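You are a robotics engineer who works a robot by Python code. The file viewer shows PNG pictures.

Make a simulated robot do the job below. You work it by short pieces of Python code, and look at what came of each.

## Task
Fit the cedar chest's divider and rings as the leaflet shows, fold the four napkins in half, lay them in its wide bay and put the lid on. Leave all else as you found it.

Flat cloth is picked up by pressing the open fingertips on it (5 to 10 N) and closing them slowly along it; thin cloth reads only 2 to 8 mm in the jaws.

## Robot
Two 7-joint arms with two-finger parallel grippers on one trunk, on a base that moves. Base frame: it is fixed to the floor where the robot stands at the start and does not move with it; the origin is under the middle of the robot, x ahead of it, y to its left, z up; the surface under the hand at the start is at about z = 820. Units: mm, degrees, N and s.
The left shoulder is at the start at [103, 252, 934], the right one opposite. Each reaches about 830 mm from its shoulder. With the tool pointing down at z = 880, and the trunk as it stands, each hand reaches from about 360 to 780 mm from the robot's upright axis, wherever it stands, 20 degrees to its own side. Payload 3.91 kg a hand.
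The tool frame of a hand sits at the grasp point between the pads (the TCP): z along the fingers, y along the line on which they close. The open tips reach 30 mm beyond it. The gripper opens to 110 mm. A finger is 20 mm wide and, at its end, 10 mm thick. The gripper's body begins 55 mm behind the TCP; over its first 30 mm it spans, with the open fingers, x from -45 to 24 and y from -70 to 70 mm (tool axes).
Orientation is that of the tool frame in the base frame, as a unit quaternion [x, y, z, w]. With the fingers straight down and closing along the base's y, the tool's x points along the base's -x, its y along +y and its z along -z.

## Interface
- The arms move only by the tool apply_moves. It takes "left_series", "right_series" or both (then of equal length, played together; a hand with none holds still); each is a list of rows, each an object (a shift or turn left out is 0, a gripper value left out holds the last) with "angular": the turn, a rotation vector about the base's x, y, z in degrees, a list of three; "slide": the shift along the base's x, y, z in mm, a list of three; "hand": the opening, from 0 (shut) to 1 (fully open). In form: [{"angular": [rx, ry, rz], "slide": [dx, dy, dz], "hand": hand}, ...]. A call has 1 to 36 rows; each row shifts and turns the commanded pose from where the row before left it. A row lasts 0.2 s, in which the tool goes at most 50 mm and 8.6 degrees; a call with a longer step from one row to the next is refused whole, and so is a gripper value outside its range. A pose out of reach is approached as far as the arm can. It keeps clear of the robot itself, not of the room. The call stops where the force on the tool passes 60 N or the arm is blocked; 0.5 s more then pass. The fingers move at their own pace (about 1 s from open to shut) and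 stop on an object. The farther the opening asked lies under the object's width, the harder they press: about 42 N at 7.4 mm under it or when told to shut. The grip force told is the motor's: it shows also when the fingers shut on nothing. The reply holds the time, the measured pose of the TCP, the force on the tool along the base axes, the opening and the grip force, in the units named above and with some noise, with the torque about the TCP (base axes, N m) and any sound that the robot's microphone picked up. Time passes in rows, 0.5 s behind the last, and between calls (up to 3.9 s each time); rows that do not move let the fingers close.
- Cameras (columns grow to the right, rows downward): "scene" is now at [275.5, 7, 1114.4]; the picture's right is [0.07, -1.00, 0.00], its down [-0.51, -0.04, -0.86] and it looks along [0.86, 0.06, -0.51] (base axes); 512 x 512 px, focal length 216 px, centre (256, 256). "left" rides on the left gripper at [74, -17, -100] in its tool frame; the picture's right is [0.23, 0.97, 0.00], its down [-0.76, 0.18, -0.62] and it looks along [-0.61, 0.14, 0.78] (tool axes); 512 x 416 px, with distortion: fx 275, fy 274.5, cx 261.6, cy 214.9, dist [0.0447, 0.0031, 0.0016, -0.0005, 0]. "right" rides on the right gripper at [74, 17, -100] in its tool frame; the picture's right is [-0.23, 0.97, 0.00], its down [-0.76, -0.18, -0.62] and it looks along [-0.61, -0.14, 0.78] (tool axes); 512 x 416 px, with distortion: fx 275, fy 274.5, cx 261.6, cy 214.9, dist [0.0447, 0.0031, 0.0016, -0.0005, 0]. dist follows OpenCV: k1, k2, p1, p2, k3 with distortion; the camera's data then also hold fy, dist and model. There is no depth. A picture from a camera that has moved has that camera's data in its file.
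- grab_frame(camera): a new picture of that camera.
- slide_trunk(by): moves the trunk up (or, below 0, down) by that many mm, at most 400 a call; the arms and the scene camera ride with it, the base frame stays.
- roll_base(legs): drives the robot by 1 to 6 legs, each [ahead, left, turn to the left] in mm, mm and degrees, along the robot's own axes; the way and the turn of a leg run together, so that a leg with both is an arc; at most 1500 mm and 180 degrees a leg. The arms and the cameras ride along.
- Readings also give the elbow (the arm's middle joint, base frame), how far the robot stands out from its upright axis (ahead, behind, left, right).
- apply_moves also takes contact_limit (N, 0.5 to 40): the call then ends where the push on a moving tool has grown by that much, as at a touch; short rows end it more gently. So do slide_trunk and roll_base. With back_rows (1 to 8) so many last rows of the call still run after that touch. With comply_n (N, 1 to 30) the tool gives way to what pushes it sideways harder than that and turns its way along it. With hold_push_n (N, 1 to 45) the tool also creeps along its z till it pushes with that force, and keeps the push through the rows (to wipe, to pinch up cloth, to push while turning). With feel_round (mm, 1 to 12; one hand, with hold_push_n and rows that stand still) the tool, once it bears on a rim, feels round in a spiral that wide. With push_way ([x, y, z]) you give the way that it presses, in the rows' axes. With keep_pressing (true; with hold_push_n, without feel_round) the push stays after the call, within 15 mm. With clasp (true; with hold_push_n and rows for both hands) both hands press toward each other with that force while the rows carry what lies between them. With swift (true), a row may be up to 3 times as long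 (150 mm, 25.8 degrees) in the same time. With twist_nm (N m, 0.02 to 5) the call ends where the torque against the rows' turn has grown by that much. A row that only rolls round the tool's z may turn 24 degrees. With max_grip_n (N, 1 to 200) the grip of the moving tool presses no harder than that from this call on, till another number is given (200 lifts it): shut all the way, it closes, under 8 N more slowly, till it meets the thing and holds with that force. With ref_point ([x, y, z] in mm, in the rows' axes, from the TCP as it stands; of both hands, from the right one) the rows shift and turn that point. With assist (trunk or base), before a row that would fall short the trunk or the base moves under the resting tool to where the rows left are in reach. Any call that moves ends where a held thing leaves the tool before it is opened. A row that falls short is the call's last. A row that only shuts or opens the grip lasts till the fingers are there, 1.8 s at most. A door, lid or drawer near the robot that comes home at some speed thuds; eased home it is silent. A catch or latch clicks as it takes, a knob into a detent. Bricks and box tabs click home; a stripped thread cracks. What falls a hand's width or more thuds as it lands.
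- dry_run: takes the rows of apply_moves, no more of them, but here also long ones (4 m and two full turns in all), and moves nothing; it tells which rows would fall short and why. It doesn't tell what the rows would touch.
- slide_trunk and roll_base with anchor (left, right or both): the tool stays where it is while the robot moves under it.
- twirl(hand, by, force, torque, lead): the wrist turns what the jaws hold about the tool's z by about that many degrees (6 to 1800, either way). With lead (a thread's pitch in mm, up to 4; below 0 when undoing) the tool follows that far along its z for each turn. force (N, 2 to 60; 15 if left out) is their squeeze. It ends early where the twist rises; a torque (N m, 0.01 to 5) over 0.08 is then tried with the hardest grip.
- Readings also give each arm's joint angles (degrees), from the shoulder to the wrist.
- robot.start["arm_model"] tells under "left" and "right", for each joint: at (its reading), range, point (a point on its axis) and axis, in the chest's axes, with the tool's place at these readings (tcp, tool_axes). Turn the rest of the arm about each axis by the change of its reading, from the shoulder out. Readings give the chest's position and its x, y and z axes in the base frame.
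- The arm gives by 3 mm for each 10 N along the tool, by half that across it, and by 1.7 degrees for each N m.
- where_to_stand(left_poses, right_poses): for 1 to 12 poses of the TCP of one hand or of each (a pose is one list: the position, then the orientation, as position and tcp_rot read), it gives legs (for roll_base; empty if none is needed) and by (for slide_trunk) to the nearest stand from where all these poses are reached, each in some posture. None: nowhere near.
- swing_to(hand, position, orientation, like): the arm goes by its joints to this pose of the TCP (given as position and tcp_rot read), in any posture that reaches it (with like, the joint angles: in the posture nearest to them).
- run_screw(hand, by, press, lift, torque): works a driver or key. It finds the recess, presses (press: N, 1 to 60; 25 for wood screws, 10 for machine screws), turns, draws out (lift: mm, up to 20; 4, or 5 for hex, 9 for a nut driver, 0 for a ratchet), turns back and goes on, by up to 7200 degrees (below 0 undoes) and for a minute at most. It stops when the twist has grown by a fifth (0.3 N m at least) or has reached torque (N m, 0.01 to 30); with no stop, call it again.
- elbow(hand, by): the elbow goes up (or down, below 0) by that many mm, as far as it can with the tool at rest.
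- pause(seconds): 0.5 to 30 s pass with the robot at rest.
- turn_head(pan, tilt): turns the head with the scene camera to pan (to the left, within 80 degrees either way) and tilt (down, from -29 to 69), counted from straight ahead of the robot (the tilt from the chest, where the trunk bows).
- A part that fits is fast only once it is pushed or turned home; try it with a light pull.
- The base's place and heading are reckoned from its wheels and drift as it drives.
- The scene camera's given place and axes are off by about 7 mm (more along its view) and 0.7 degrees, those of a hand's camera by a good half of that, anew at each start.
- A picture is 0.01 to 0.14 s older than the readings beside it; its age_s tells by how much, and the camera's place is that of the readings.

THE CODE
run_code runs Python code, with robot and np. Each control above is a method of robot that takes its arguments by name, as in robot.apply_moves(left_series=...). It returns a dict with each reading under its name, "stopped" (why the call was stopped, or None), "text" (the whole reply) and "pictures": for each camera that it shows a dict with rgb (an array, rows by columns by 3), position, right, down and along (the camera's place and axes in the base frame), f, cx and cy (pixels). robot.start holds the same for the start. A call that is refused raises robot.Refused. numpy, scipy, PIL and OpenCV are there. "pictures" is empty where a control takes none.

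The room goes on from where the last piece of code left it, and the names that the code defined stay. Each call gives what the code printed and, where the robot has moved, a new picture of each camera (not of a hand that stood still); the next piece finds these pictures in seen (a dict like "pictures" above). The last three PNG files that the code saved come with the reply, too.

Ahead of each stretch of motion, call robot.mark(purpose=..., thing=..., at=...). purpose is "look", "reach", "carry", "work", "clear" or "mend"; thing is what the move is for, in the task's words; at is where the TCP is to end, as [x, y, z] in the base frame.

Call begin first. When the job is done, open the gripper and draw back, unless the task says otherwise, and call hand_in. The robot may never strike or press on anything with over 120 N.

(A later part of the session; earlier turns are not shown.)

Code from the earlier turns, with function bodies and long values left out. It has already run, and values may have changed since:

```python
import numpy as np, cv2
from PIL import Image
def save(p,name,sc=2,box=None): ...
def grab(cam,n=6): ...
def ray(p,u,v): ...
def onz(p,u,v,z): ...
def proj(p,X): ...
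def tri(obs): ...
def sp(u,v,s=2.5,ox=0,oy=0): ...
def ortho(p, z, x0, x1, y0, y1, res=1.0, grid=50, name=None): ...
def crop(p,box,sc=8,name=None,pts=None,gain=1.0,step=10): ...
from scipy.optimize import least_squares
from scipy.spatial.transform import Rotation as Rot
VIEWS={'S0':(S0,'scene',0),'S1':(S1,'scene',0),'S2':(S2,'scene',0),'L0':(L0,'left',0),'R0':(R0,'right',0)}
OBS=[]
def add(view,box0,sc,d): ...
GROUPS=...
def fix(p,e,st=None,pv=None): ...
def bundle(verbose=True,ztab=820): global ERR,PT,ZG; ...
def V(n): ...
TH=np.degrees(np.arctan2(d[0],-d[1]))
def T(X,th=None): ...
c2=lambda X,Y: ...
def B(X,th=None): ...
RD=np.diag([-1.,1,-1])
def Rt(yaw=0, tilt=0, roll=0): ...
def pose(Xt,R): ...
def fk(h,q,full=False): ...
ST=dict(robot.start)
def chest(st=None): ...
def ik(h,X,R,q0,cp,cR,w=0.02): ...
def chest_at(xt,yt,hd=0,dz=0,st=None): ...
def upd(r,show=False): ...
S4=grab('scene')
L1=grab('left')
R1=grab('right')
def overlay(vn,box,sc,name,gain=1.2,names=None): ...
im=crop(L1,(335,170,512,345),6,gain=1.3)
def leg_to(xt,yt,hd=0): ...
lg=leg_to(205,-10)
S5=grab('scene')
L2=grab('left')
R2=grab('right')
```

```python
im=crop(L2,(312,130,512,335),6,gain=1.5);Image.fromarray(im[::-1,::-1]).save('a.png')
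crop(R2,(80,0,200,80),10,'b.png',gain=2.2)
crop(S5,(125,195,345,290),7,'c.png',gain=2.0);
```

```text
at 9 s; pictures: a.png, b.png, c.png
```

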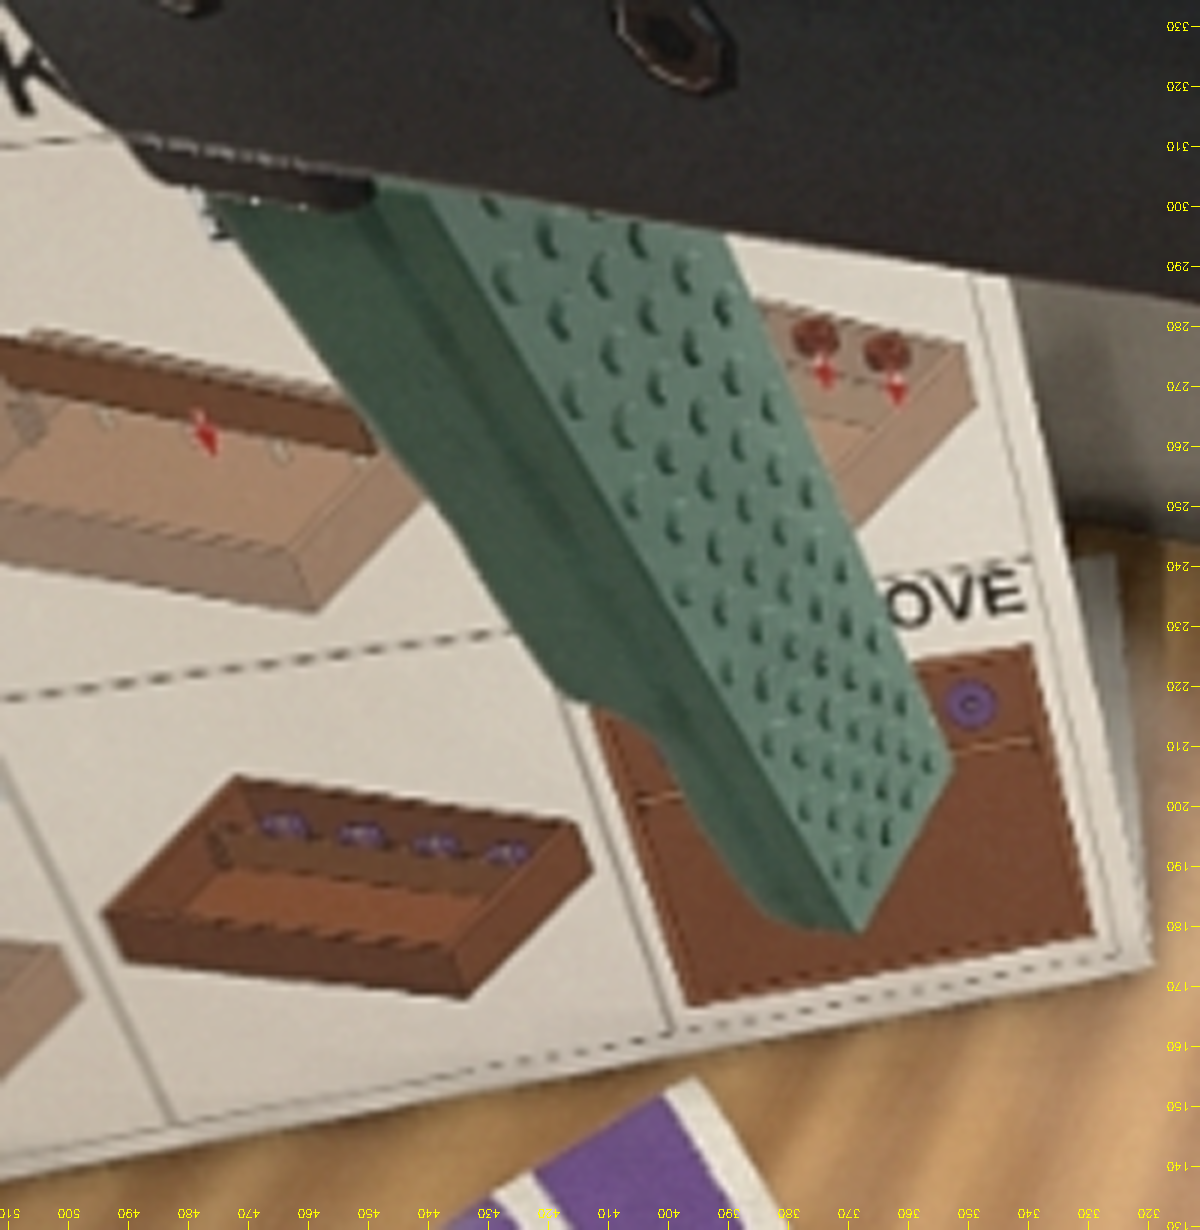

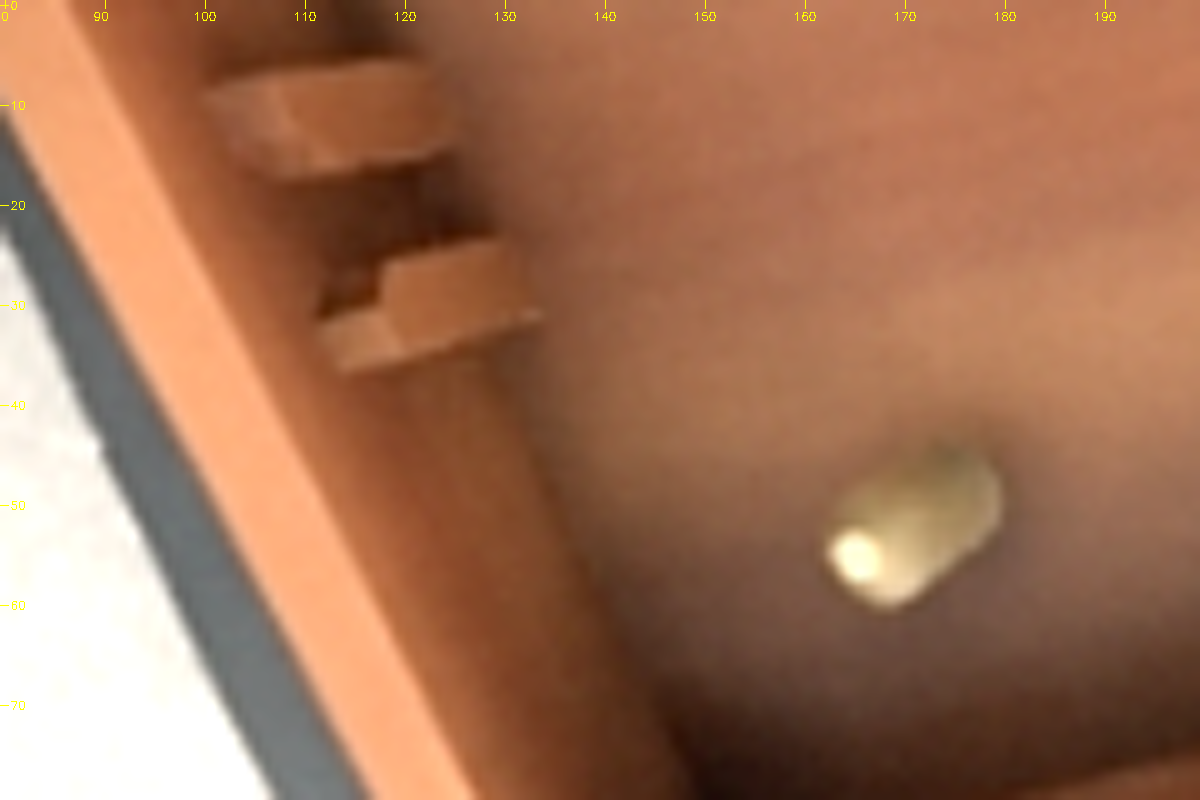

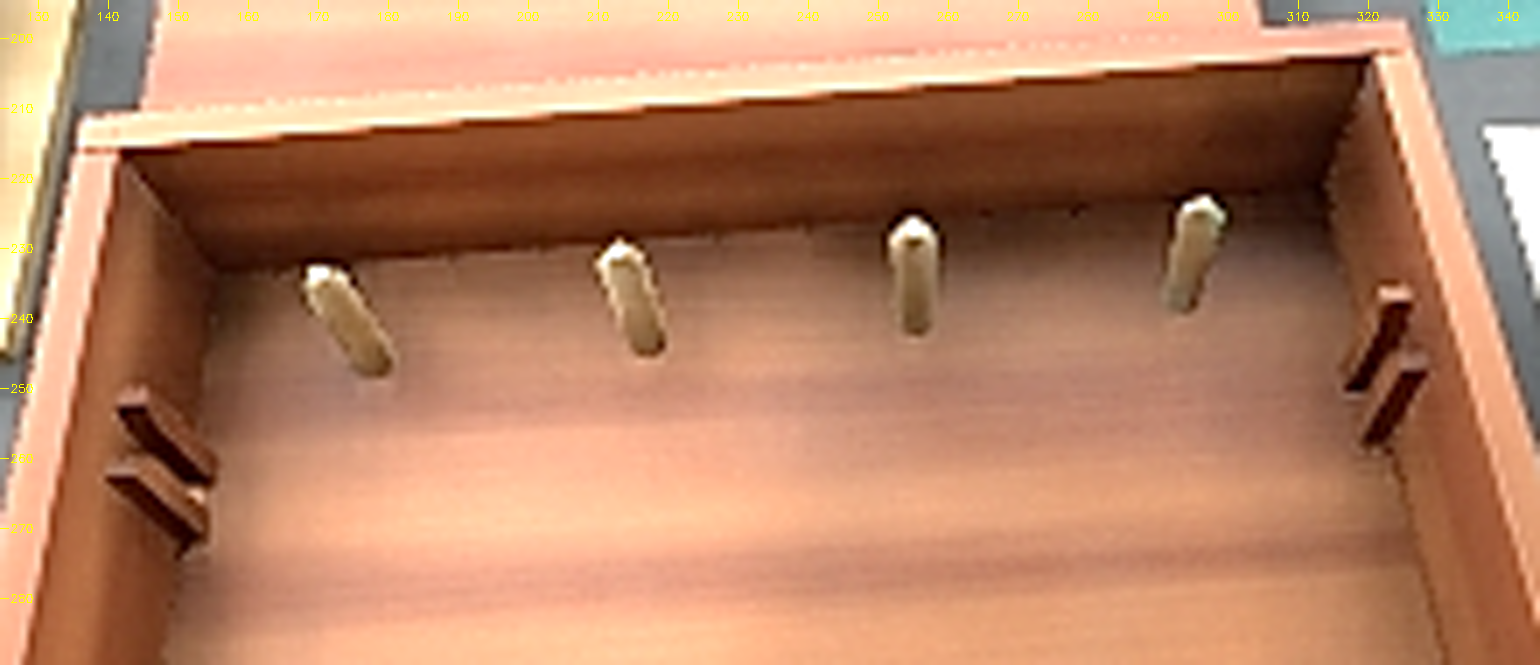

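```python
add('L2',(0,0),5,dict(cFLi=(168,229),cFL=(230,293),bNR=(508,187),bNL=(1236,379),bFL=(1100,1148),divN=(553,296),divF=(643,1136),lidNL=(438,430),r1=(742,390),r2=(944,561),r3=(775,711),r4=(935,822),r5=(915,1006),r6=(1060,1025),r7=(765,882),r8=(760,1066),
  pin1=(851,479),pin2=(1092,533),pin3=(850,694),pin4=(1066,741),pin5=(846,877),pin6=(1043,913),pin7=(845,1028),pin8=(1024,1060)))
add('L1',(0,0),4,dict(pin1=(877,781),pin2=(1024,792),pin4=(1016,899),pin6=(1008,994)))
add('R2',(50,0),3,dict(peg4=(346,165),peg3=(543,113),peg2=(751,53),cFRi=(264,299),cFR=(254,337),cFLi=(1143,65),cFL=(1171,96),wFL=(226,334),tNL=(271,391),lidNR=(376,381),lidNL=(1129,193),lidFR=(546,764),knob=(771,579),r7=(1325,454),tFL=(451,767)))
add('S5',(10,105),4.5,dict(divF=(522,62),divN=(381,547),bFR=(625,131),bFL=(250,156),bNL=(13,672),bNR=(520,630),r1=(351,555),r2=(228,494),r3=(391,374),r4=(287,333),r5=(345,208),r6=(226,221),r7=(436,265),r8=(479,146),lidFL=(673,114),lidFR=(1242,76),knob=(956,200),tFL=(1355,90),wFL=(1472,487),cFL=(570,482),cFLi=(595,503),cFR=(1421,419),cFRi=(1399,442)))
add('S5',(125,195),7,dict(peg1=(319,274),peg2=(619,250),peg3=(914,225),peg4=(1204,204)))
GROUPS['table'].append('tNL');GROUPS['board'].append('bFL');GROUPS['lid'].append('lidNR');GROUPS['pin']=['pin%d'%i for i in range(1,9)]
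NOM={'left':dict(position=np.array([74,-17,-100.]),right=np.array([0.23,0.97,0]),down=np.array([-0.76,0.18,-0.62]),along=np.array([-0.61,0.14,0.78]))}
def toolcam(p,st,h):
    R=Rot.from_quat(st[h+'_tcp_rot']).as_matrix();q=dict(p);q['position']=R.T@(np.array(p['position'])-st[h+'_position'])
    for k in('right','down','along'):q[k]=R.T@np.array(p[k])
    return q
np.set_printoptions(precision=3,suppress=True)
TC={}
for h,p in(('left',L2),('right',R2)):
    TC[h]=toolcam(p,ST,h);print([TC[h][k] for k in('position','right','down','along')])
np.set_printoptions(precision=2,suppress=True)
tips=np.array([[10,-55,30],[-10,-55,30],[10,55,30],[-10,55,30.]])
ims=[]
for h,p in(('left',L2),('right',R2)):
    uv=proj(TC[h],tips);print(h,uv,proj(fix(TC[h],ERR[h]),tips))
    for c in (uv[:2].mean(0),uv[2:].mean(0)):
        b=(int(c[0])-30,int(c[1])-35,int(c[0])+30,int(c[1])+35);print(b);ims.append(crop(p,b,8,pts=uv,gain=1.6))
Image.fromarray(np.vstack([np.hstack(ims[:2]),np.hstack(ims[2:])])).save('a.png')
```

```text
[array([  73.852,  -17.209, -100.56 ]), array([0.227, 0.974, 0.   ]), array([-0.761,  0.178, -0.624]), array([-0.607,  0.141,  0.782])]
[array([  73.709,   16.896, -100.247]), array([-0.227,  0.974, -0.002]), array([-0.762, -0.179, -0.623]), array([-0.607, -0.14 ,  0.783])]
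left [[156.53 134.09]
 [156.87 169.41]
 [363.92 178.41]
 [348.43 206.89]] [[157.04 127.41]
 [157.72 164.15]
 [370.81 172.61]
 [354.31 202.05]]
(126, 116, 186, 186)
(326, 157, 386, 227)
right [[158.96 178.8 ]
 [174.53 207.36]
 [366.84 134.37]
 [366.48 169.72]] [[151.59 176.79]
 [167.52 205.01]
 [354.3  132.95]
 [355.02 167.7 ]]
(136, 158, 196, 228)
(336, 117, 396, 187)
at 9 s; pictures: a.png
```

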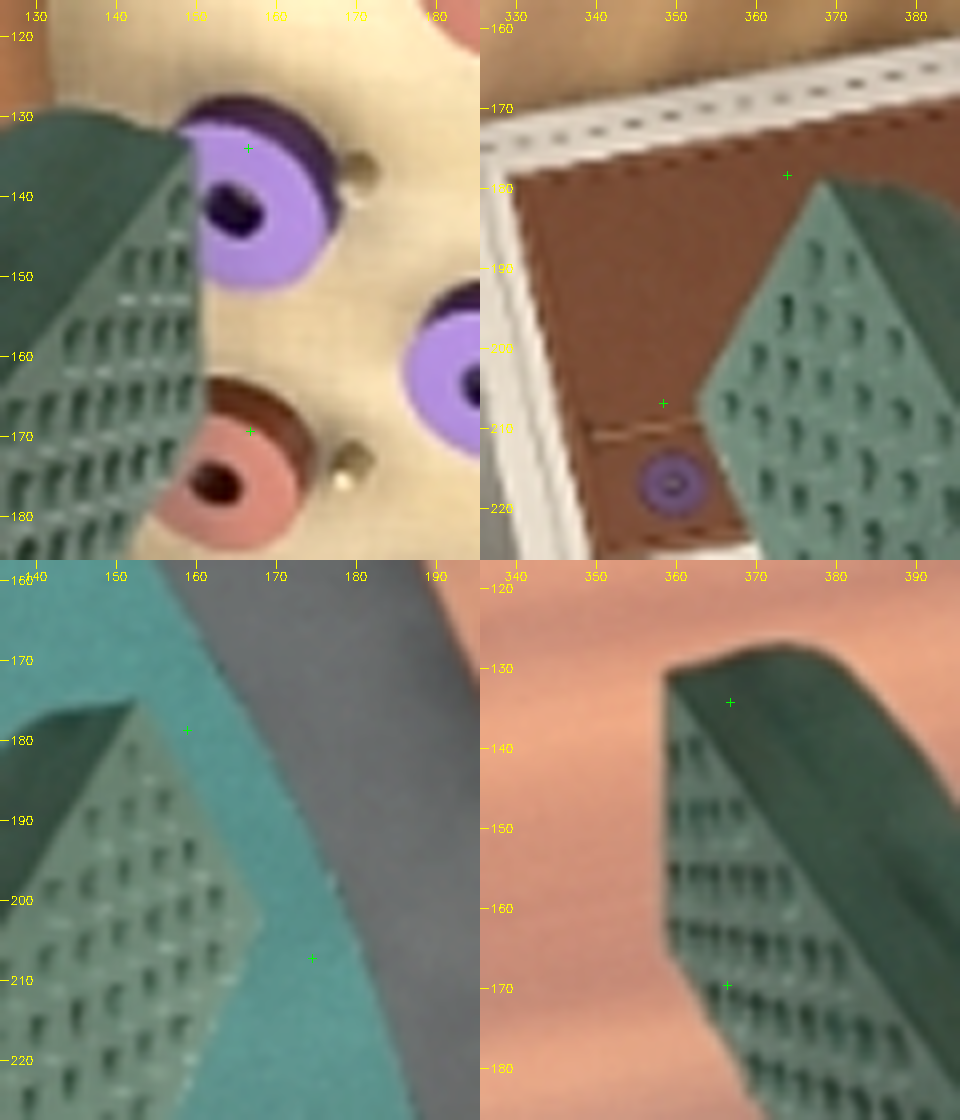

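```python
TIPS={'left':np.array([[149.6,132.3],[150.8,168],[368.5,178.4],[352.5,207]]),'right':np.array([[152.6,174.6],[168.4,202.5],[358.5,130.2],[358.5,165.5]])}
SCR={'left':np.array([sp(*q) for q in[(95,711),(401,743),(1001,823),(1218,856)]]),'right':np.array([sp(*q) for q in[(117,781),(310,750),(830,672),(1085,637)]])}
TC['left']['position']=np.array([73.8,-17.0,-100.3]);TC['right']['position']=np.array([73.8,17.0,-100.3])
REF=1;ZT=(820,4)
Z0=dict(table=820,rim=880,peg=867,ring=842,board=825,div=870,lid=830,pin=836)
def bundle(verbose=False):
    global ERR,PT,ZG,STD,PV
    names=sorted({o[1] for o in OBS});g={n:k for k,v in GROUPS.items() for n in v}
    names=[n for n in names if n in g or sum(o[1]==n for o in OBS)>1]
    gs=list(GROUPS);X0=[]
    for n in names:
        ob=[(VIEWS[o[0]][0],o[2],o[3]) for o in OBS if o[1]==n]
        X0.append(PT[n] if n in PT else onz(*ob[0],Z0[g[n]]) if n in g else tri(ob)[0])
    cams=['scene','left','right'];vs=[v for v in VIEWS if any(o[0]==v for o in OBS)];sts=sorted({VIEWS[v][2] for v in vs}-{REF})
    parts=[np.concatenate([ERR[c] for c in cams]),[24,-63.5,25.5,46],[Z0[k] for k in gs],np.zeros(3*len(sts)),np.zeros(6*len(vs)),np.ravel(X0)]
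    idx=np.cumsum([0]+[len(p) for p in parts]);x0=np.concatenate(parts)
    sig=np.r_[5,5,9,.5,.5,.5,3,3,4,.4,.4,.4,3,3,4,.4,.4,.4]
    pvs=np.concatenate([[.5,.5,.5,.07,.07,.07] if VIEWS[v][1]=='scene' else [1.5,1.5,1.5,.15,.15,.15] for v in vs])
    OV={v:[o for o in OBS if o[0]==v and o[1] in names] for v in vs};OI={v:[names.index(o[1]) for o in OV[v]] for v in vs};OU={v:np.array([o[2:] for o in OV[v]]) for v in vs}
    gi=[i for i,n in enumerate(names) if n in g];gj=[gs.index(g[names[i]]) for i in gi]
    def f(x,det=False):
        e,sc,zg,sd,pv,P=[x[idx[i]:idx[i+1]] for i in range(6)];P=P.reshape(-1,3);res=[];out=[]
        sd_=dict(zip(sts,sd.reshape(-1,3)));pv_=dict(zip(vs,pv.reshape(-1,6)))
        for v in vs:
            p,cam,st=VIEWS[v];q=fix(p,e[6*cams.index(cam):][:6],sd_.get(st),pv_[v])
            d=proj(q,P[OI[v]])-OU[v];res.append(d.ravel()/0.35)
            if det: out+=[(v,o[1],dd) for o,dd in zip(OV[v],d)]
        for h in('left','right'):
            q=fix(TC[h],e[6*cams.index(h):][:6]);d=proj(q,tips)-TIPS[h];res.append(d.ravel()/0.5)
            d2=proj(q,[[sc[0],y,sc[1]] for y in(-sc[3],-sc[2],sc[2],sc[3])])-SCR[h];res.append(d2.ravel()/0.7)
            if det: print(h,'tips',d.ravel(),'screws',d2.ravel(),sc)
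        res+=[e/sig,pv/pvs,(P[gi,2]-zg[gj])/0.3,[(zg[0]-ZT[0])/ZT[1]],sd/np.tile([15,15,1.5],len(sts))]
        if det: return {c:e[6*i:6*i+6] for i,c in enumerate(cams)},dict(zip(names,P)),dict(zip(gs,zg)),sd_,pv_,out
        return np.concatenate(res)
    s=least_squares(f,x0,loss='soft_l1',max_nfev=40)
    ERR,PT,ZG,STD,PV,out=f(s.x,True)
    print(ERR,{k:round(float(v),1) for k,v in ZG.items()},STD);print('rms',np.sqrt(np.mean([d**2 for _,_,d in out])),[(a,b,d) for a,b,d in out if np.abs(d).max()>0.9])
    if verbose:
        for n in names: print(n,T(PT[n]),end=' | ')
def V(n): return fix(VIEWS[n][0],ERR[VIEWS[n][1]],STD.get(VIEWS[n][2]),PV.get(n))
bundle(True);print();print(PV)
```

```text
left tips [ 0.16 -1.03  0.27  0.47  0.53 -1.07 -0.16 -0.04] screws [ 0.07 -0.09 -0.07  0.48 -0.51  0.01 -0.02  0.04] [ 23.69 -62.96  24.67  44.94]
right tips [ 0.12 -0.25  0.25  0.52 -0.1   0.29  0.08  0.31] screws [-0.42  0.35 -0.    0.03  0.34 -0.39 -0.27 -0.42] [ 23.69 -62.96  24.67  44.94]
{'scene': array([ 6.04, -0.28, 14.55,  0.38, -0.42,  0.23]), 'left': array([ 0.37, -2.75,  6.76, -0.91, -0.18,  0.12]), 'right': array([ 3.37,  1.78, -1.15, -0.27,  0.13, -0.11])} {'table': 816.5, 'rim': 877.2, 'peg': 865.5, 'ring': 839.8, 'board': 822.8, 'div': 868.5, 'lid': 825.7, 'pin': 831.1} {0: array([ 0.32, -0.53, -0.25])}
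rms 0.2703245822927664 [('S1', 'cFL', array([-0.94,  0.03])), ('S2', 'cNRb', array([ 0.17, -0.98])), ('S2', 'knob', array([-2.8 ,  0.46])), ('S3', 'cNRb', array([1.07, 0.19]))]
bFL [962.46 391.68 822.82] | bFR [963.5  193.76 822.79] | bNL [650.94 391.42 822.66] | bNR [650.88 195.49 822.78] | cFL [677.66 152.46 877.14] | cFLi [667.09 142.68 877.18] | cFR [ 676.   -159.85  876.93] | cFRi [ 665.34 -149.71  877.24] | cNL [425.68 153.86 877.34] | cNLb [424.96 153.21 816.47] | cNLi [435.85 144.15 877.36] | cNR [ 423.89 -158.34  877.19] | cNRb [ 423.14 -158.31  816.52] | cNRi [ 434.2  -148.63  877.18] | divF [950.52 221.91 868.64] | divN [662.07 222.28 868.44] | knob [841.36  10.82 857.72] | lidFL [970.41 168.7  825.77] | lidFR [ 971.23 -145.14  825.63] | lidNL [718.   168.24 825.8 ] | lidNR [ 717.07 -144.5   825.73] | oFL [ 960.95 -485.75  816.5 ] | oFR [ 962.87 -742.66  816.5 ] | oNL [ 709.36 -487.06  816.52] | oNR [ 709.6  -737.51  816.5 ] | pFL [ 689.06 -491.57  816.49] | pFR [ 676.39 -742.03  816.5 ] | pNL [ 435.32 -476.61  816.48] | pNR [ 425.67 -733.75  816.5 ] | peg1 [636.83  98.85 865.43] | peg2 [636.09  30.38 865.45] | peg3 [636.05 -38.13 865.31] | peg4 [ 635.13 -106.5   865.92] | pin1 [701.32 285.2  831.03] | pin2 [700.97 356.45 831.08] | pin3 [770.45 285.33 831.06] | pin4 [771.06 356.18 831.05] | pin5 [842.14 284.82 831.06] | pin6 [842.08 355.46 831.07] | pin7 [912.66 285.42 831.06] | pin8 [913.54 355.35 831.06] | r1 [681.37 257.45 839.74] | r2 [716.16 314.61 839.86] | r3 [777.44 263.96 839.78] | r4 [806.93 316.18 839.8 ] | r5 [889.29 312.61 839.69] | r6 [886.43 367.98 839.81] | r7 [844.99 258.88 839.74] | r8 [931.85 255.7  839.81] | sc1 [ 441.77  -31.44 1046.3 ] | sc2 [ 438.22  -52.22 1046.39] | sc3 [ 429.77 -102.55 1046.42] | sc4 [ 426.2  -123.01 1046.53] | tFL [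 968.62 -209.8   816.49] | tFR [ 959.11 -462.81  816.5 ] | tNL [ 713.57 -196.44  816.5 ] | tNR [ 704.26 -448.48  816.51] | tabNL [413.11 419.49 816.4 ] | tabNR [ 407.31 -759.22  816.5 ] | wFL [ 686.29 -202.55  816.55] | wFR [ 684.99 -455.85  816.47] | wNL [ 430.73 -198.81  816.44] | wNR [ 429.53 -450.65  816.6 ] | 
{'S0': array([ 0.29,  0.09, -0.26,  0.02,  0.01,  0.  ]), 'S1': array([-0.39, -0.12,  0.08,  0.01,  0.07, -0.05]), 'S2': array([-0.23,  0.03,  0.06, -0.02,  0.01,  0.06]), 'L0': array([ 1.01, -0.24,  1.17, -0.05, -0.08, -0.06]), 'R0': array([ 0.32,  2.11, -0.07,  0.  ,  0.22, -0.12]), 'S3': array([ 0.19, -0.25, -0.42, -0.02, -0.04,  0.03]), 'L1': array([ 0.26, -0.38,  0.99, -0.08, -0.2 , -0.05]), 'R1': array([-0.67,  2.86, -0.81, -0.03, -0.02,  0.02]), 'S5': array([ 0.04,  0.04,  0.27, -0.02,  0.  , -0.01]), 'L2': array([ 0.69, -0.9 ,  0.54,  0.02, -0.12, -0.02]), 'R2': array([-1.22,  0.45,  0.44,  0.25,  0.16,  0.14])}
at 9 s; pictures: none, as the robot has not moved
```

```python
def orthoT(p,z,x0,x1,y0,y1,res=1.0,grid=50,name=None,gain=1.3):
    q=dict(p);Rz=Rot.from_euler('z',-TH,degrees=True).as_matrix()
    for k in('position','right','down','along'):q[k]=Rz@np.array(p[k])
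    q['rgb']=np.clip(255*(p['rgb'].astype(float)*gain/255)**0.85,0,255).astype(np.uint8)
    return ortho(q,z,x0,x1,y0,y1,res,grid,name)
rows=[]
for vn,y0,y1 in(('R2',-165,-115),('S5',-165,-115),('S5',110,160),('R1',110,160)):
    rows.append(np.vstack([orthoT(V(vn),z,575,625,y0,y1,0.14,10,gain=2.0) for z in(824,865)]))
Image.fromarray(np.hstack(rows)).save('a.png')
orthoT(V('L2'),839.8,640,980,185,400,0.3,20,'b.png');
print(tri([(V('S5'),*sp(1394,293,7,125,195)),(V('R2'),115.5,33.5)]),T(tri([(V('S5'),*sp(1394,293,7,125,195)),(V('R2'),115.5,33.5)])[0]))
print('floor',T(tri([(V('S5'),*sp(217,269,7,125,195)),(V('S3'),*sp(440,335,12,50,100)),(V('R1'),*sp(1387,473,3))])[0]),T(tri([(V('S5'),*sp(1323,186,7,125,195)),(V('S3'),*sp(462,402,12,215,70)),(V('R2'),*sp(305,257,3,50,0))])[0]))
```

```text
(array([624.03, -49.9 , 863.29]), [array([ 0., -0.]), array([0.1, 0. ])]) [ 608.89 -145.42  863.29]
floor [669.27 143.56 823.32] [ 664.62 -149.72  825.11]
at 9 s; pictures: a.png, b.png
```

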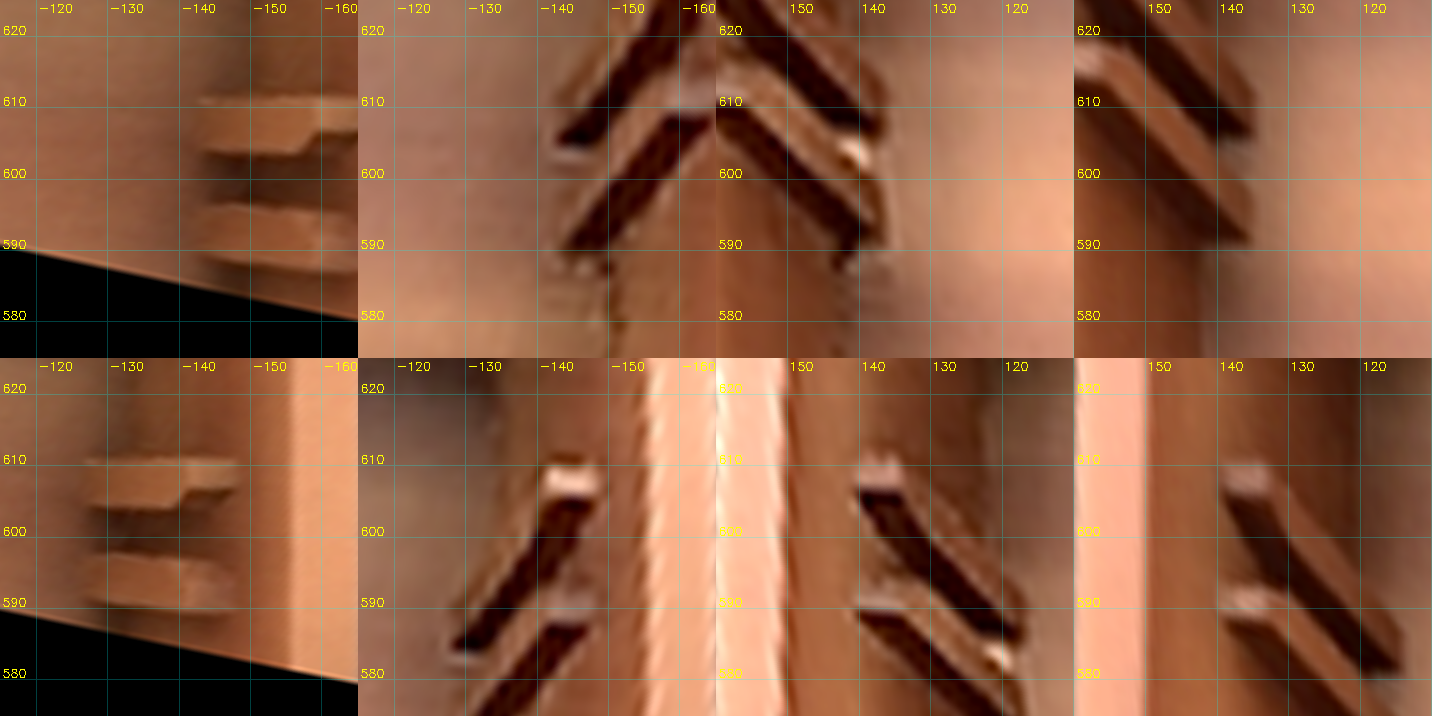

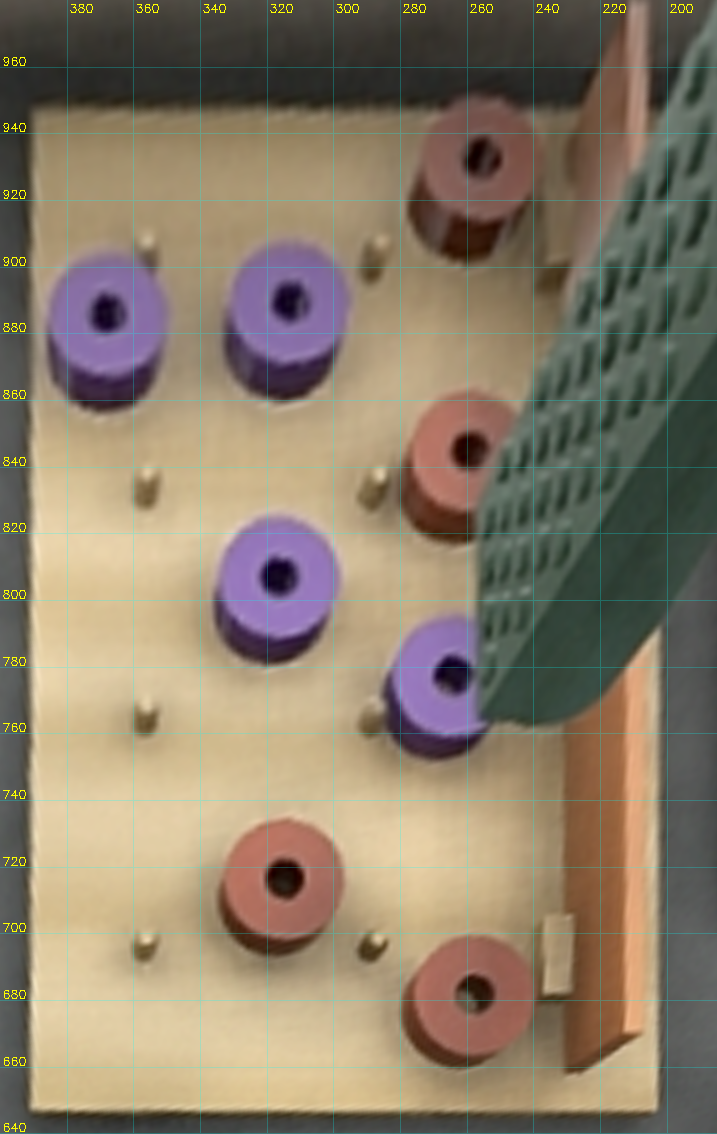

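```python
from scipy.spatial.transform import Slerp
def cur(h): return T(ST[h+'_position']),Rot.from_quat(ST[h+'_tcp_rot'])
def ypr(R):
    M=(Rot.from_euler('z',-TH,degrees=True)*R*Rot.from_matrix(RD).inv()).as_euler('ZYX',degrees=True);return np.array([M[0],-M[1],M[2]])
def plan(W,v=40,w=7.0,rad=30,start=None,ease=True):
    # W: {hand:[(XT,R,open_mm or None),...]}, same count for both hands; corners are rounded
    hs=list(W);K=len(W[hs[0]]);D={};N=40
    for h in hs:
        x,R=(start or {}).get(h) or cur(h);X=np.array([x]+[np.array(a[0],float) for a in W[h]]);Rs=[R]
        for a in W[h]: Rs.append(a[1] if a[1] is not None else Rs[-1])
        s=np.linspace(0,K,K*N+1);P=np.stack([np.interp(s,np.arange(K+1),X[:,i]) for i in range(3)],1)
        for k in range(1,K):
            l0,l1=np.linalg.norm(X[k]-X[k-1]),np.linalg.norm(X[k+1]-X[k]);r=rad[k-1] if hasattr(rad,'__len__') else rad
            if min(l0,l1)<1 or r<=0: continue
            n0,n1=int(min(.5,r/l0)*N),int(min(.5,r/l1)*N)
            if min(n0,n1)<1: continue
            a,c=P[k*N-n0].copy(),P[k*N+n1].copy();t=np.r_[np.linspace(0,.5,n0+1)[:-1],np.linspace(.5,1,n1+1)][:,None]
            P[k*N-n0:k*N+n1+1]=(1-t)**2*a+2*t*(1-t)*X[k]+t*t*c
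        sl=Slerp(np.arange(K+1),Rot.concatenate(Rs));D[h]=(P,sl)
    vv=np.repeat(v if hasattr(v,'__len__') else [v]*K,N)
    dt=np.max([np.maximum(np.linalg.norm(np.diff(D[h][0],axis=0),axis=1)/vv,np.degrees((D[h][1](s[1:])*D[h][1](s[:-1]).inv()).magnitude())/w) for h in hs],0)+1e-6
    tt=np.r_[0,np.cumsum(dt)];n=max(1,int(np.ceil(tt[-1])))
    wts=np.r_[0.5,np.ones(n-1),0.5] if ease and n>1 else np.ones(n)
    ts=np.r_[0,np.cumsum(wts)]/wts.sum()*tt[-1];ss=np.clip(np.interp(ts,tt,s),0,K);out={}
    for h in hs:
        P=np.stack([np.interp(ss,s,D[h][0][:,i]) for i in range(3)],1);Q=D[h][1](ss);rows=[];last=None
        for i in range(1,len(ss)):
            row={'slide':[float(a) for a in B(P[i]-P[i-1])],'angular':[float(a) for a in (Q[i]*Q[i-1].inv()).as_rotvec(degrees=True)]}
            g=W[h][min(K-1,int(np.ceil(ss[i]-1e-9))-1)];g=g[2] if len(g)>2 else None
            if g is not None and g!=last: row['hand']=float(g/110);last=g
            rows.append(row)
        out[h+'_series']=rows
    return out
def status(hs=('left','right')):
    for h in hs:
        x,R=cur(h);print(h,'T',x,'ypr',ypr(R),'F',T(ST[h+'_wrist_force']),'M',T(ST[h+'_torque']),'grip',ST[h+'_grip_width'],ST[h+'_finger_force'],'q',np.round(ST[h+'_joint angles']),'elb',T(ST[h+'_elbow']).round())
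KNOWN=set(robot.start)|{'text','stopped','pictures'}
def act(hs,**kw):
    r=upd(robot.apply_moves(**kw));status(hs)
    for l in r['text'].split('\n'):
        if l.split(':')[0] not in KNOWN and l.strip(): print('  >',l)
    return r
def go(W,v=40,w=7.0,rad=30,ease=True,**kw): return act(list(W),**plan(W,v,w,rad,ease=ease),**kw)
def dry(W,**k): print(robot.dry_run(**plan(W,**k))['text'])
def mark(p,t,X): robot.mark(purpose=p,thing=t,at=[round(float(a),1) for a in B(X)])
print('far table corner',T(onz(V('L2'),*sp(1160,1178,5),816.5)),'wall/wood',T(onz(V('L2'),*sp(1400,1195,5),770)))
status()
dry({'right':[([620,-330,1040],Rt(90),50)]})
c=chest();print(ik('left',B([806,222,960]),Rt(),[141,33,-113,79,107,-80,41],*c))
```

```text
far table corner [980.52 419.96 816.5 ] wall/wood [1010.45  542.26  770.  ]
left T [ 620.65  406.65 1170.9 ] ypr [-0.03 -0.33  0.25] F [-0.15 -0.28  0.  ] M [ 0.02 -0.03  0.  ] grip 110.0 0.1 q [  31.  131.   27.   92.  134. -106.   20.] elb [ 341.  484. 1259.]
right T [ 681.09  -22.99 1085.  ] ypr [-0.6   0.21 -0.25] F [ 0.2  -0.03  0.  ] M [0.01 0.02 0.  ] grip 110.0 0.0 q [140.   9. -68.  85. -75. 115. -97.] elb [ 615. -290. 1137.]
right hand would fall short: row 10, 11, 12, 13, 14 (row 10: joint 6, 7 at its end (1 is at the shoulder); short by 3.0 mm and 1.0 degrees; another posture of the arm reaches the last pose; with assist the robot looks for a place from which the rows are in reach)
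(array([ 149.98,   35.9 , -110.44,   83.25,  111.18,  -88.22,   43.48]), np.float64(0.15097122422869805), np.float64(0.012958251228290828), array([[ 270.75,  216.33, 1032.72],
       [ 260.27,  285.53, 1032.72],
       [ 323.37,  354.31, 1068.19],
       [ 493.24,  495.14, 1148.72],
       [ 590.24,  462.09, 1156.47],
       [ 761.99,  343.43, 1150.04],
       [ 762.06,  343.44, 1095.02]]))
at 9 s; pictures: scene
```

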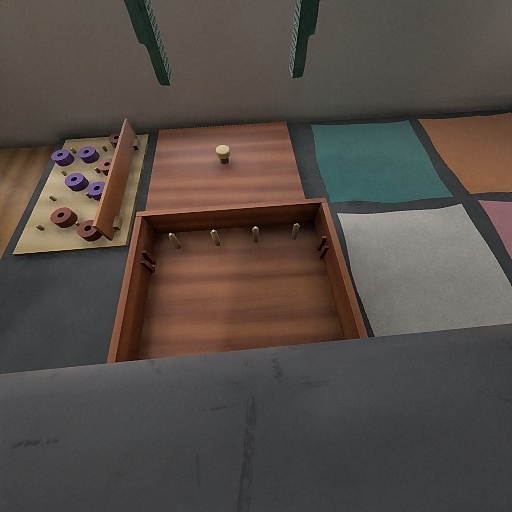

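```python
dry({'right':[([640,-330,990],Rt(-90),50)]})
c=chest();q=ST['right_joint angles']
q,e,a,pts=ik('right',B([640,-330,990]),Rt(-90),q,*c);print(q,e,a,T(pts[3]))
def ony(p,u,v,y):
    o,d=ray(p,u,v);return o+d*(y-o[1])/d[1]
for q_ in [(203,215),(262,176),(305,232),(253,273),(353,225),(488,225),(315,30),(483,40)]: print(q_,ony(V('S1'),*sp(*q_),398 if q_[0]<310 else 418)-[400.6,418.4,1071.5])
```

```text
every row is in reach
[132.66  65.31 -72.52 118.87 -73.82 110.12 -33.24] 0.00036542230831468906 5.442570430601756e-05 [ 459.47 -553.09 1066.51]
(203, 215) [-93.47 -20.4  113.49]
(262, 176) [-68.77 -20.4  130.52]
(305, 232) [-56.89 -20.4  113.13]
(253, 273) [-81.14 -20.4   95.24]
(353, 225) [-28.96  -0.4  123.36]
(488, 225) [ 45.23  -0.4  134.41]
(315, 30) [-29.64  -0.4  192.78]
(483, 40) [ 53.21  -0.4  213.16]
at 9 s; pictures: scene
```

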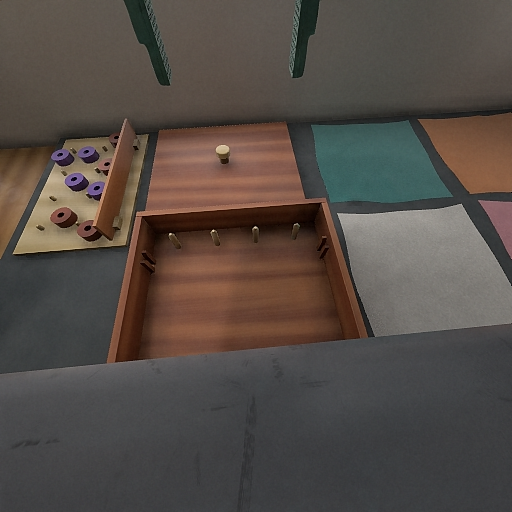

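```python
mark('clear','chest',[640,-330,990])
r=go({'right':[([640,-330,990],Rt(-90),50)]},v=42,w=8)
mark('reach','divider',[806,222,975])
pz=pose([806,222,975],Rt())
r=upd(robot.swing_to(hand='left',position=pz[:3],orientation=pz[3:],like=[148,36,-108,83,110,-88,43]));status()
```

```text
right T [ 640.58 -330.21  990.2 ] ypr [-89.78  -0.     0.  ] F [-0.1   0.02 -0.1 ] M [0. 0. 0.] grip 50.4 0.1 q [147.  66. -89. 119. -71. 104. -36.] elb [ 447. -555. 1095.]
  > right joints allow a turn about the tool's z of: [210.0, -140.0]
left T [806.13 222.08 974.9 ] ypr [-0.03 -0.    0.  ] F [ 0.07 -0.21  0.2 ] M [0.03 0.01 0.  ] grip 110.0 0.0 q [ 149.   36. -106.   82.  110.  -92.   44.] elb [ 565.  414. 1144.]
right T [ 640.31 -329.97  990.5 ] ypr [-89.78  -0.16   0.01] F [-0.07  0.21  0.1 ] M [-0.03 -0.01  0.  ] grip 50.4 0.0 q [147.  66. -89. 119. -71. 104. -35.] elb [ 447. -555. 1095.]
at 18 s; pictures: scene, right, left
```

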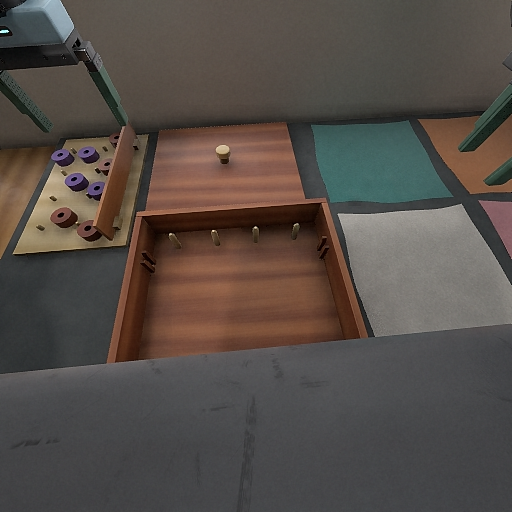

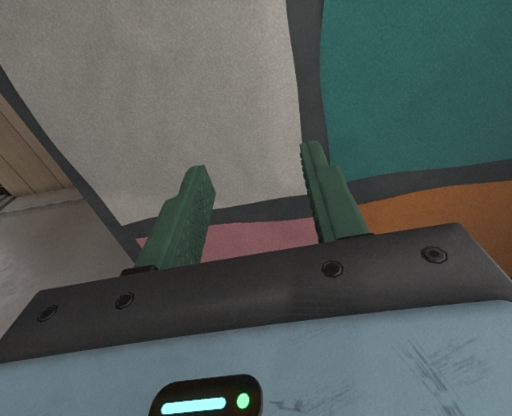

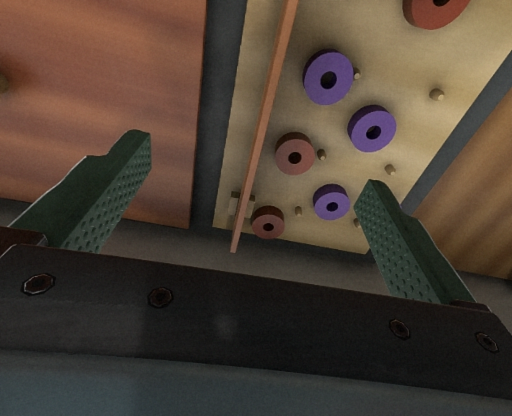

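```python
L3=grab('left');VIEWS['L3']=(L3,'left',1)
overlay('L3',(180,0,480,270),4.5,'a.png',gain=1.4)
orthoT(V('L3'),868.5,700,980,190,260,0.25,10,'b.png');
```

```text
at 18 s; pictures: a.png, b.png
```

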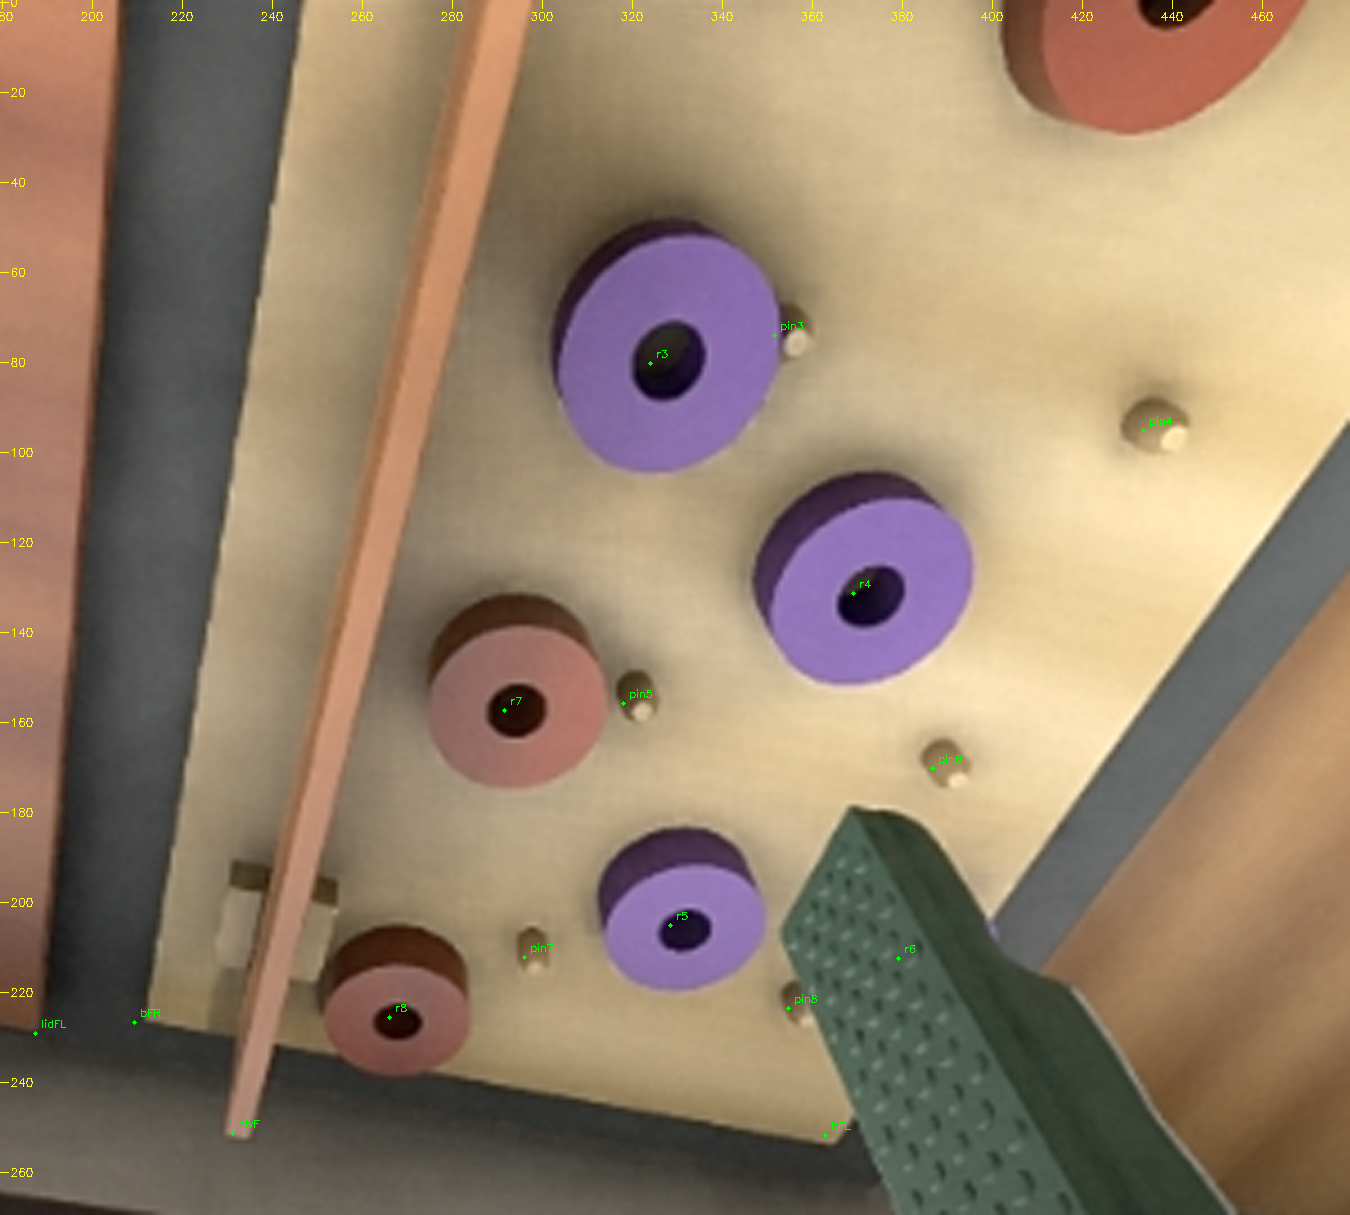

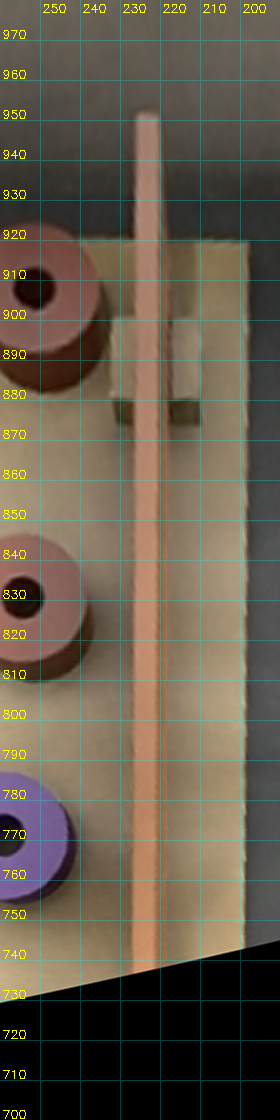

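```python
add('L3',(180,0),4.5,dict(r3=(669,360),r4=(871,596),r5=(685,930),r7=(516,710),r8=(397,1021),pin3=(796,342),pin4=(1174,437),pin5=(642,709),pin6=(958,779),pin7=(535,966),divF=(238,1137),bFR=(146,1019),bFL=(835,1144),lidFL=(44,1031)))
bundle(True);print();print(PV['L3'],PV['L2'])
def true_tcp(vn,st,h):
    p=VIEWS[vn][0];pv=PV[vn];R=Rot.from_rotvec(pv[3:],degrees=True);c=np.array(p['position'])
    return T(c+pv[:3]+R.apply(np.array(st[h+'_position'])-c)),R*Rot.from_quat(st[h+'_tcp_rot'])
x,R=true_tcp('L3',ST,'left');print('true',x,ypr(R),'told',cur('left')[0],ypr(cur('left')[1]))
print('divider',T(PT['divN']),T(PT['divF']),T(onz(V('L3'),*sp(509,1,4.5,180,0),ZG['div'])))
```

```text
left tips [ 0.2  -1.12  0.32  0.38  0.6  -1.06 -0.11 -0.04] screws [ 0.08 -0.21 -0.1   0.43 -0.58  0.09 -0.05  0.18] [ 23.78 -62.98  24.64  44.88]
right tips [ 0.12 -0.2   0.26  0.56 -0.08  0.32  0.1   0.33] screws [-0.45  0.36  0.    0.03  0.31 -0.43 -0.29 -0.48] [ 23.78 -62.98  24.64  44.88]
{'scene': array([ 5.93, -0.37, 14.43,  0.37, -0.43,  0.24]), 'left': array([ 0.43, -2.82,  6.76, -0.94, -0.21,  0.09]), 'right': array([ 3.33,  1.74, -1.15, -0.28,  0.14, -0.1 ])} {'table': 816.9, 'rim': 877.6, 'peg': 865.9, 'ring': 840.3, 'board': 823.2, 'div': 869.0, 'lid': 826.2, 'pin': 833.0} {0: array([ 0.41, -0.42, -0.27])}
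rms 0.27320335780187965 [('S1', 'cFL', array([-0.91,  0.05])), ('S2', 'cNRb', array([ 0.17, -0.97])), ('S2', 'knob', array([-2.8 ,  0.46])), ('S3', 'cNRb', array([1.07, 0.2 ]))]
bFL [962.28 391.21 823.24] | bFR [961.73 193.96 823.22] | bNL [650.81 391.3  823.1 ] | bNR [650.66 195.47 823.22] | cFL [677.34 152.42 877.54] | cFLi [666.78 142.65 877.58] | cFR [ 675.56 -159.49  877.3 ] | cFRi [ 664.92 -149.36  877.61] | cNL [425.65 154.   877.71] | cNLb [424.93 153.35 816.91] | cNLi [435.8  144.29 877.73] | cNR [ 423.74 -157.91  877.57] | cNRb [ 422.99 -157.86  816.95] | cNRi [ 434.04 -148.21  877.56] | divF [950.42 221.62 869.08] | divN [661.83 222.24 868.87] | knob [840.65  10.91 858.21] | lidFL [969.2  168.71 826.28] | lidFR [ 970.16 -144.82  826.13] | lidNL [717.66 168.19 826.29] | lidNR [ 716.54 -144.13  826.24] | oFL [ 959.76 -484.9   816.93] | oFR [ 961.43 -741.2   816.93] | oNL [ 708.61 -486.15  816.95] | oNR [ 708.67 -736.03  816.92] | pFL [ 688.35 -490.65  816.92] | pFR [ 675.51 -740.54  816.93] | pNL [ 435.01 -475.67  816.91] | pNR [ 425.25 -732.22  816.93] | peg1 [636.55  98.92 865.83] | peg2 [635.77  30.51 865.87] | peg3 [635.7  -37.91 865.72] | peg4 [ 634.76 -106.2   866.3 ] | pin1 [700.57 285.4  833.01] | pin2 [700.18 356.39 833.05] | pin3 [770.53 285.39 833.  ] | pin4 [770.57 356.26 833.03] | pin5 [841.18 285.15 833.07] | pin6 [841.22 356.03 833.16] | pin7 [912.25 285.14 833.01] | pin8 [912.16 355.16 833.05] | r1 [681.1  257.38 840.27] | r2 [715.91 314.48 840.39] | r3 [776.69 263.7  840.39] | r4 [806.36 315.84 840.37] | r5 [888.67 312.56 840.27] | r6 [886.06 367.71 840.36] | r7 [844.24 258.43 840.31] | r8 [931.51 255.23 840.35] | sc1 [ 441.69  -31.2  1046.49] | sc2 [ 438.13  -51.96 1046.57] | sc3 [ 429.68 -102.24 1046.59] | sc4 [ 426.11 -122.69 1046.7 ] | tFL [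 967.63 -209.4   816.92] | tFR [ 957.95 -462.    816.92] | tNL [ 713.04 -196.03  816.93] | tNR [ 703.55 -447.65  816.94] | tabNL [413.25 419.44 816.83] | tabNR [ 406.92 -757.61  816.93] | wFL [ 685.8  -202.12  816.97] | wFR [ 684.31 -455.    816.89] | wNL [ 430.56 -198.31  816.86] | wNR [ 429.26 -449.78  817.02] | 
[ 0.69 -0.18 -0.93 -0.62 -0.09  0.14] [ 0.33 -0.91  0.72  0.03 -0.12 -0.07]
true [806.73 220.87 973.78] [ 0.11 -0.01 -0.63] told [806.13 222.08 974.9 ] [-0.03 -0.    0.  ]
divider [661.83 222.24 868.87] [950.42 221.62 869.08] [737.98 221.43 868.97]
at 18 s; pictures: none, as the robot has not moved
```

```python
mark('reach','divider',[805.6,223.1,871])
a=plan({'left':[([805.6,223.1,900],Rt(-0.25),32),([805.6,223.1,871],Rt(-0.25),32)]},v=[22,14])
r=act(['left'],**a)
r=act(['left'],left_series=[{'hand':0.0}])
```

```text
left T [805.41 223.3  871.  ] ypr [-0.26 -0.    0.  ] F [-0.13 -0.18  0.4 ] M [ 0.04 -0.03  0.  ] grip 31.6 0.0 q [ 140.   38. -110.   87.  103.  -81.   46.] elb [ 573.  424. 1100.]
  > left joints allow a turn about the tool's z of: [220.0, -130.0]
left T [805.39 223.2  871.2 ] ypr [-0.26  0.11 -0.01] F [ 0.07 -0.21  0.4 ] M [ 0.02 -0.   -0.01] grip 5.0 42.5 q [ 140.   38. -110.   87.  103.  -81.   46.] elb [ 573.  424. 1100.]
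  > left_mean force: [-0.08, -0.18, 0.43]
  > right_mean force: [-0.08, 0.17, -0.09]
  > left joints allow a turn about the tool's z of: [220.0, -130.0]
at 20 s; pictures: scene, left
```

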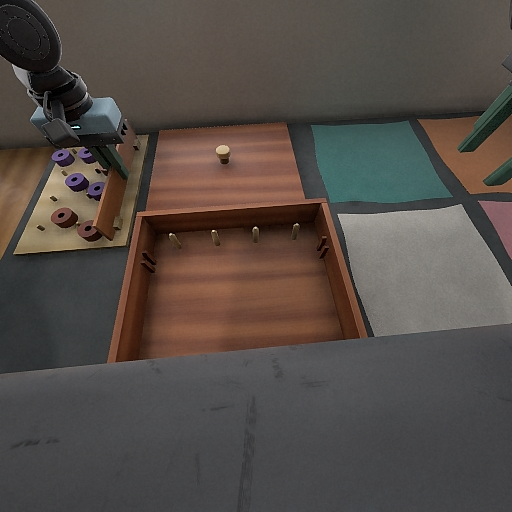

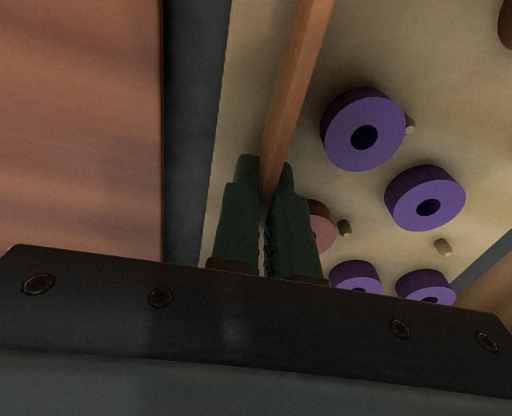

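```python
L4=grab('left');VIEWS['L4']=(L4,'left',1);ST4=dict(ST)
PV['L4']=PV['L3'].copy()
overlay('L4',(180,60,512,310),4,'a.png',gain=1.5)
W={'left':[([805.4,223.2,955],Rt(-0.25),None),([620,15,960],Rt(-90.4),None),([600.8,-3,940],Rt(-90.4),None)]}
dry(W,v=[25,35,20])
mark('carry','divider',[600.8,-3,940])
r=go(W,v=[25,35,20],w=7)
L5=grab('left');S6=grab('scene');VIEWS['L5']=(L5,'left',1);VIEWS['S6']=(S6,'scene',1);ST5=dict(ST)
overlay('L5',(0,0,512,310),2.6,'b.png',gain=1.5)
overlay('S6',(110,130,370,300),5.5,'c.png',gain=1.5)
```

```text
every row is in reach
left T [600.99  -2.5  940.2 ] ypr [-90.42  -0.32   0.02] F [ 0.08 -0.11 -0.2 ] M [0.01 0.02 0.  ] grip 5.0 41.9 q [145.  16. -93. 114. 110. -85.   6.] elb [ 608.  305. 1148.]
  > left joints allow a turn about the tool's z of: [180.0, -180.0]
at 25 s; pictures: scene, left, a.png, b.png, c.png
```

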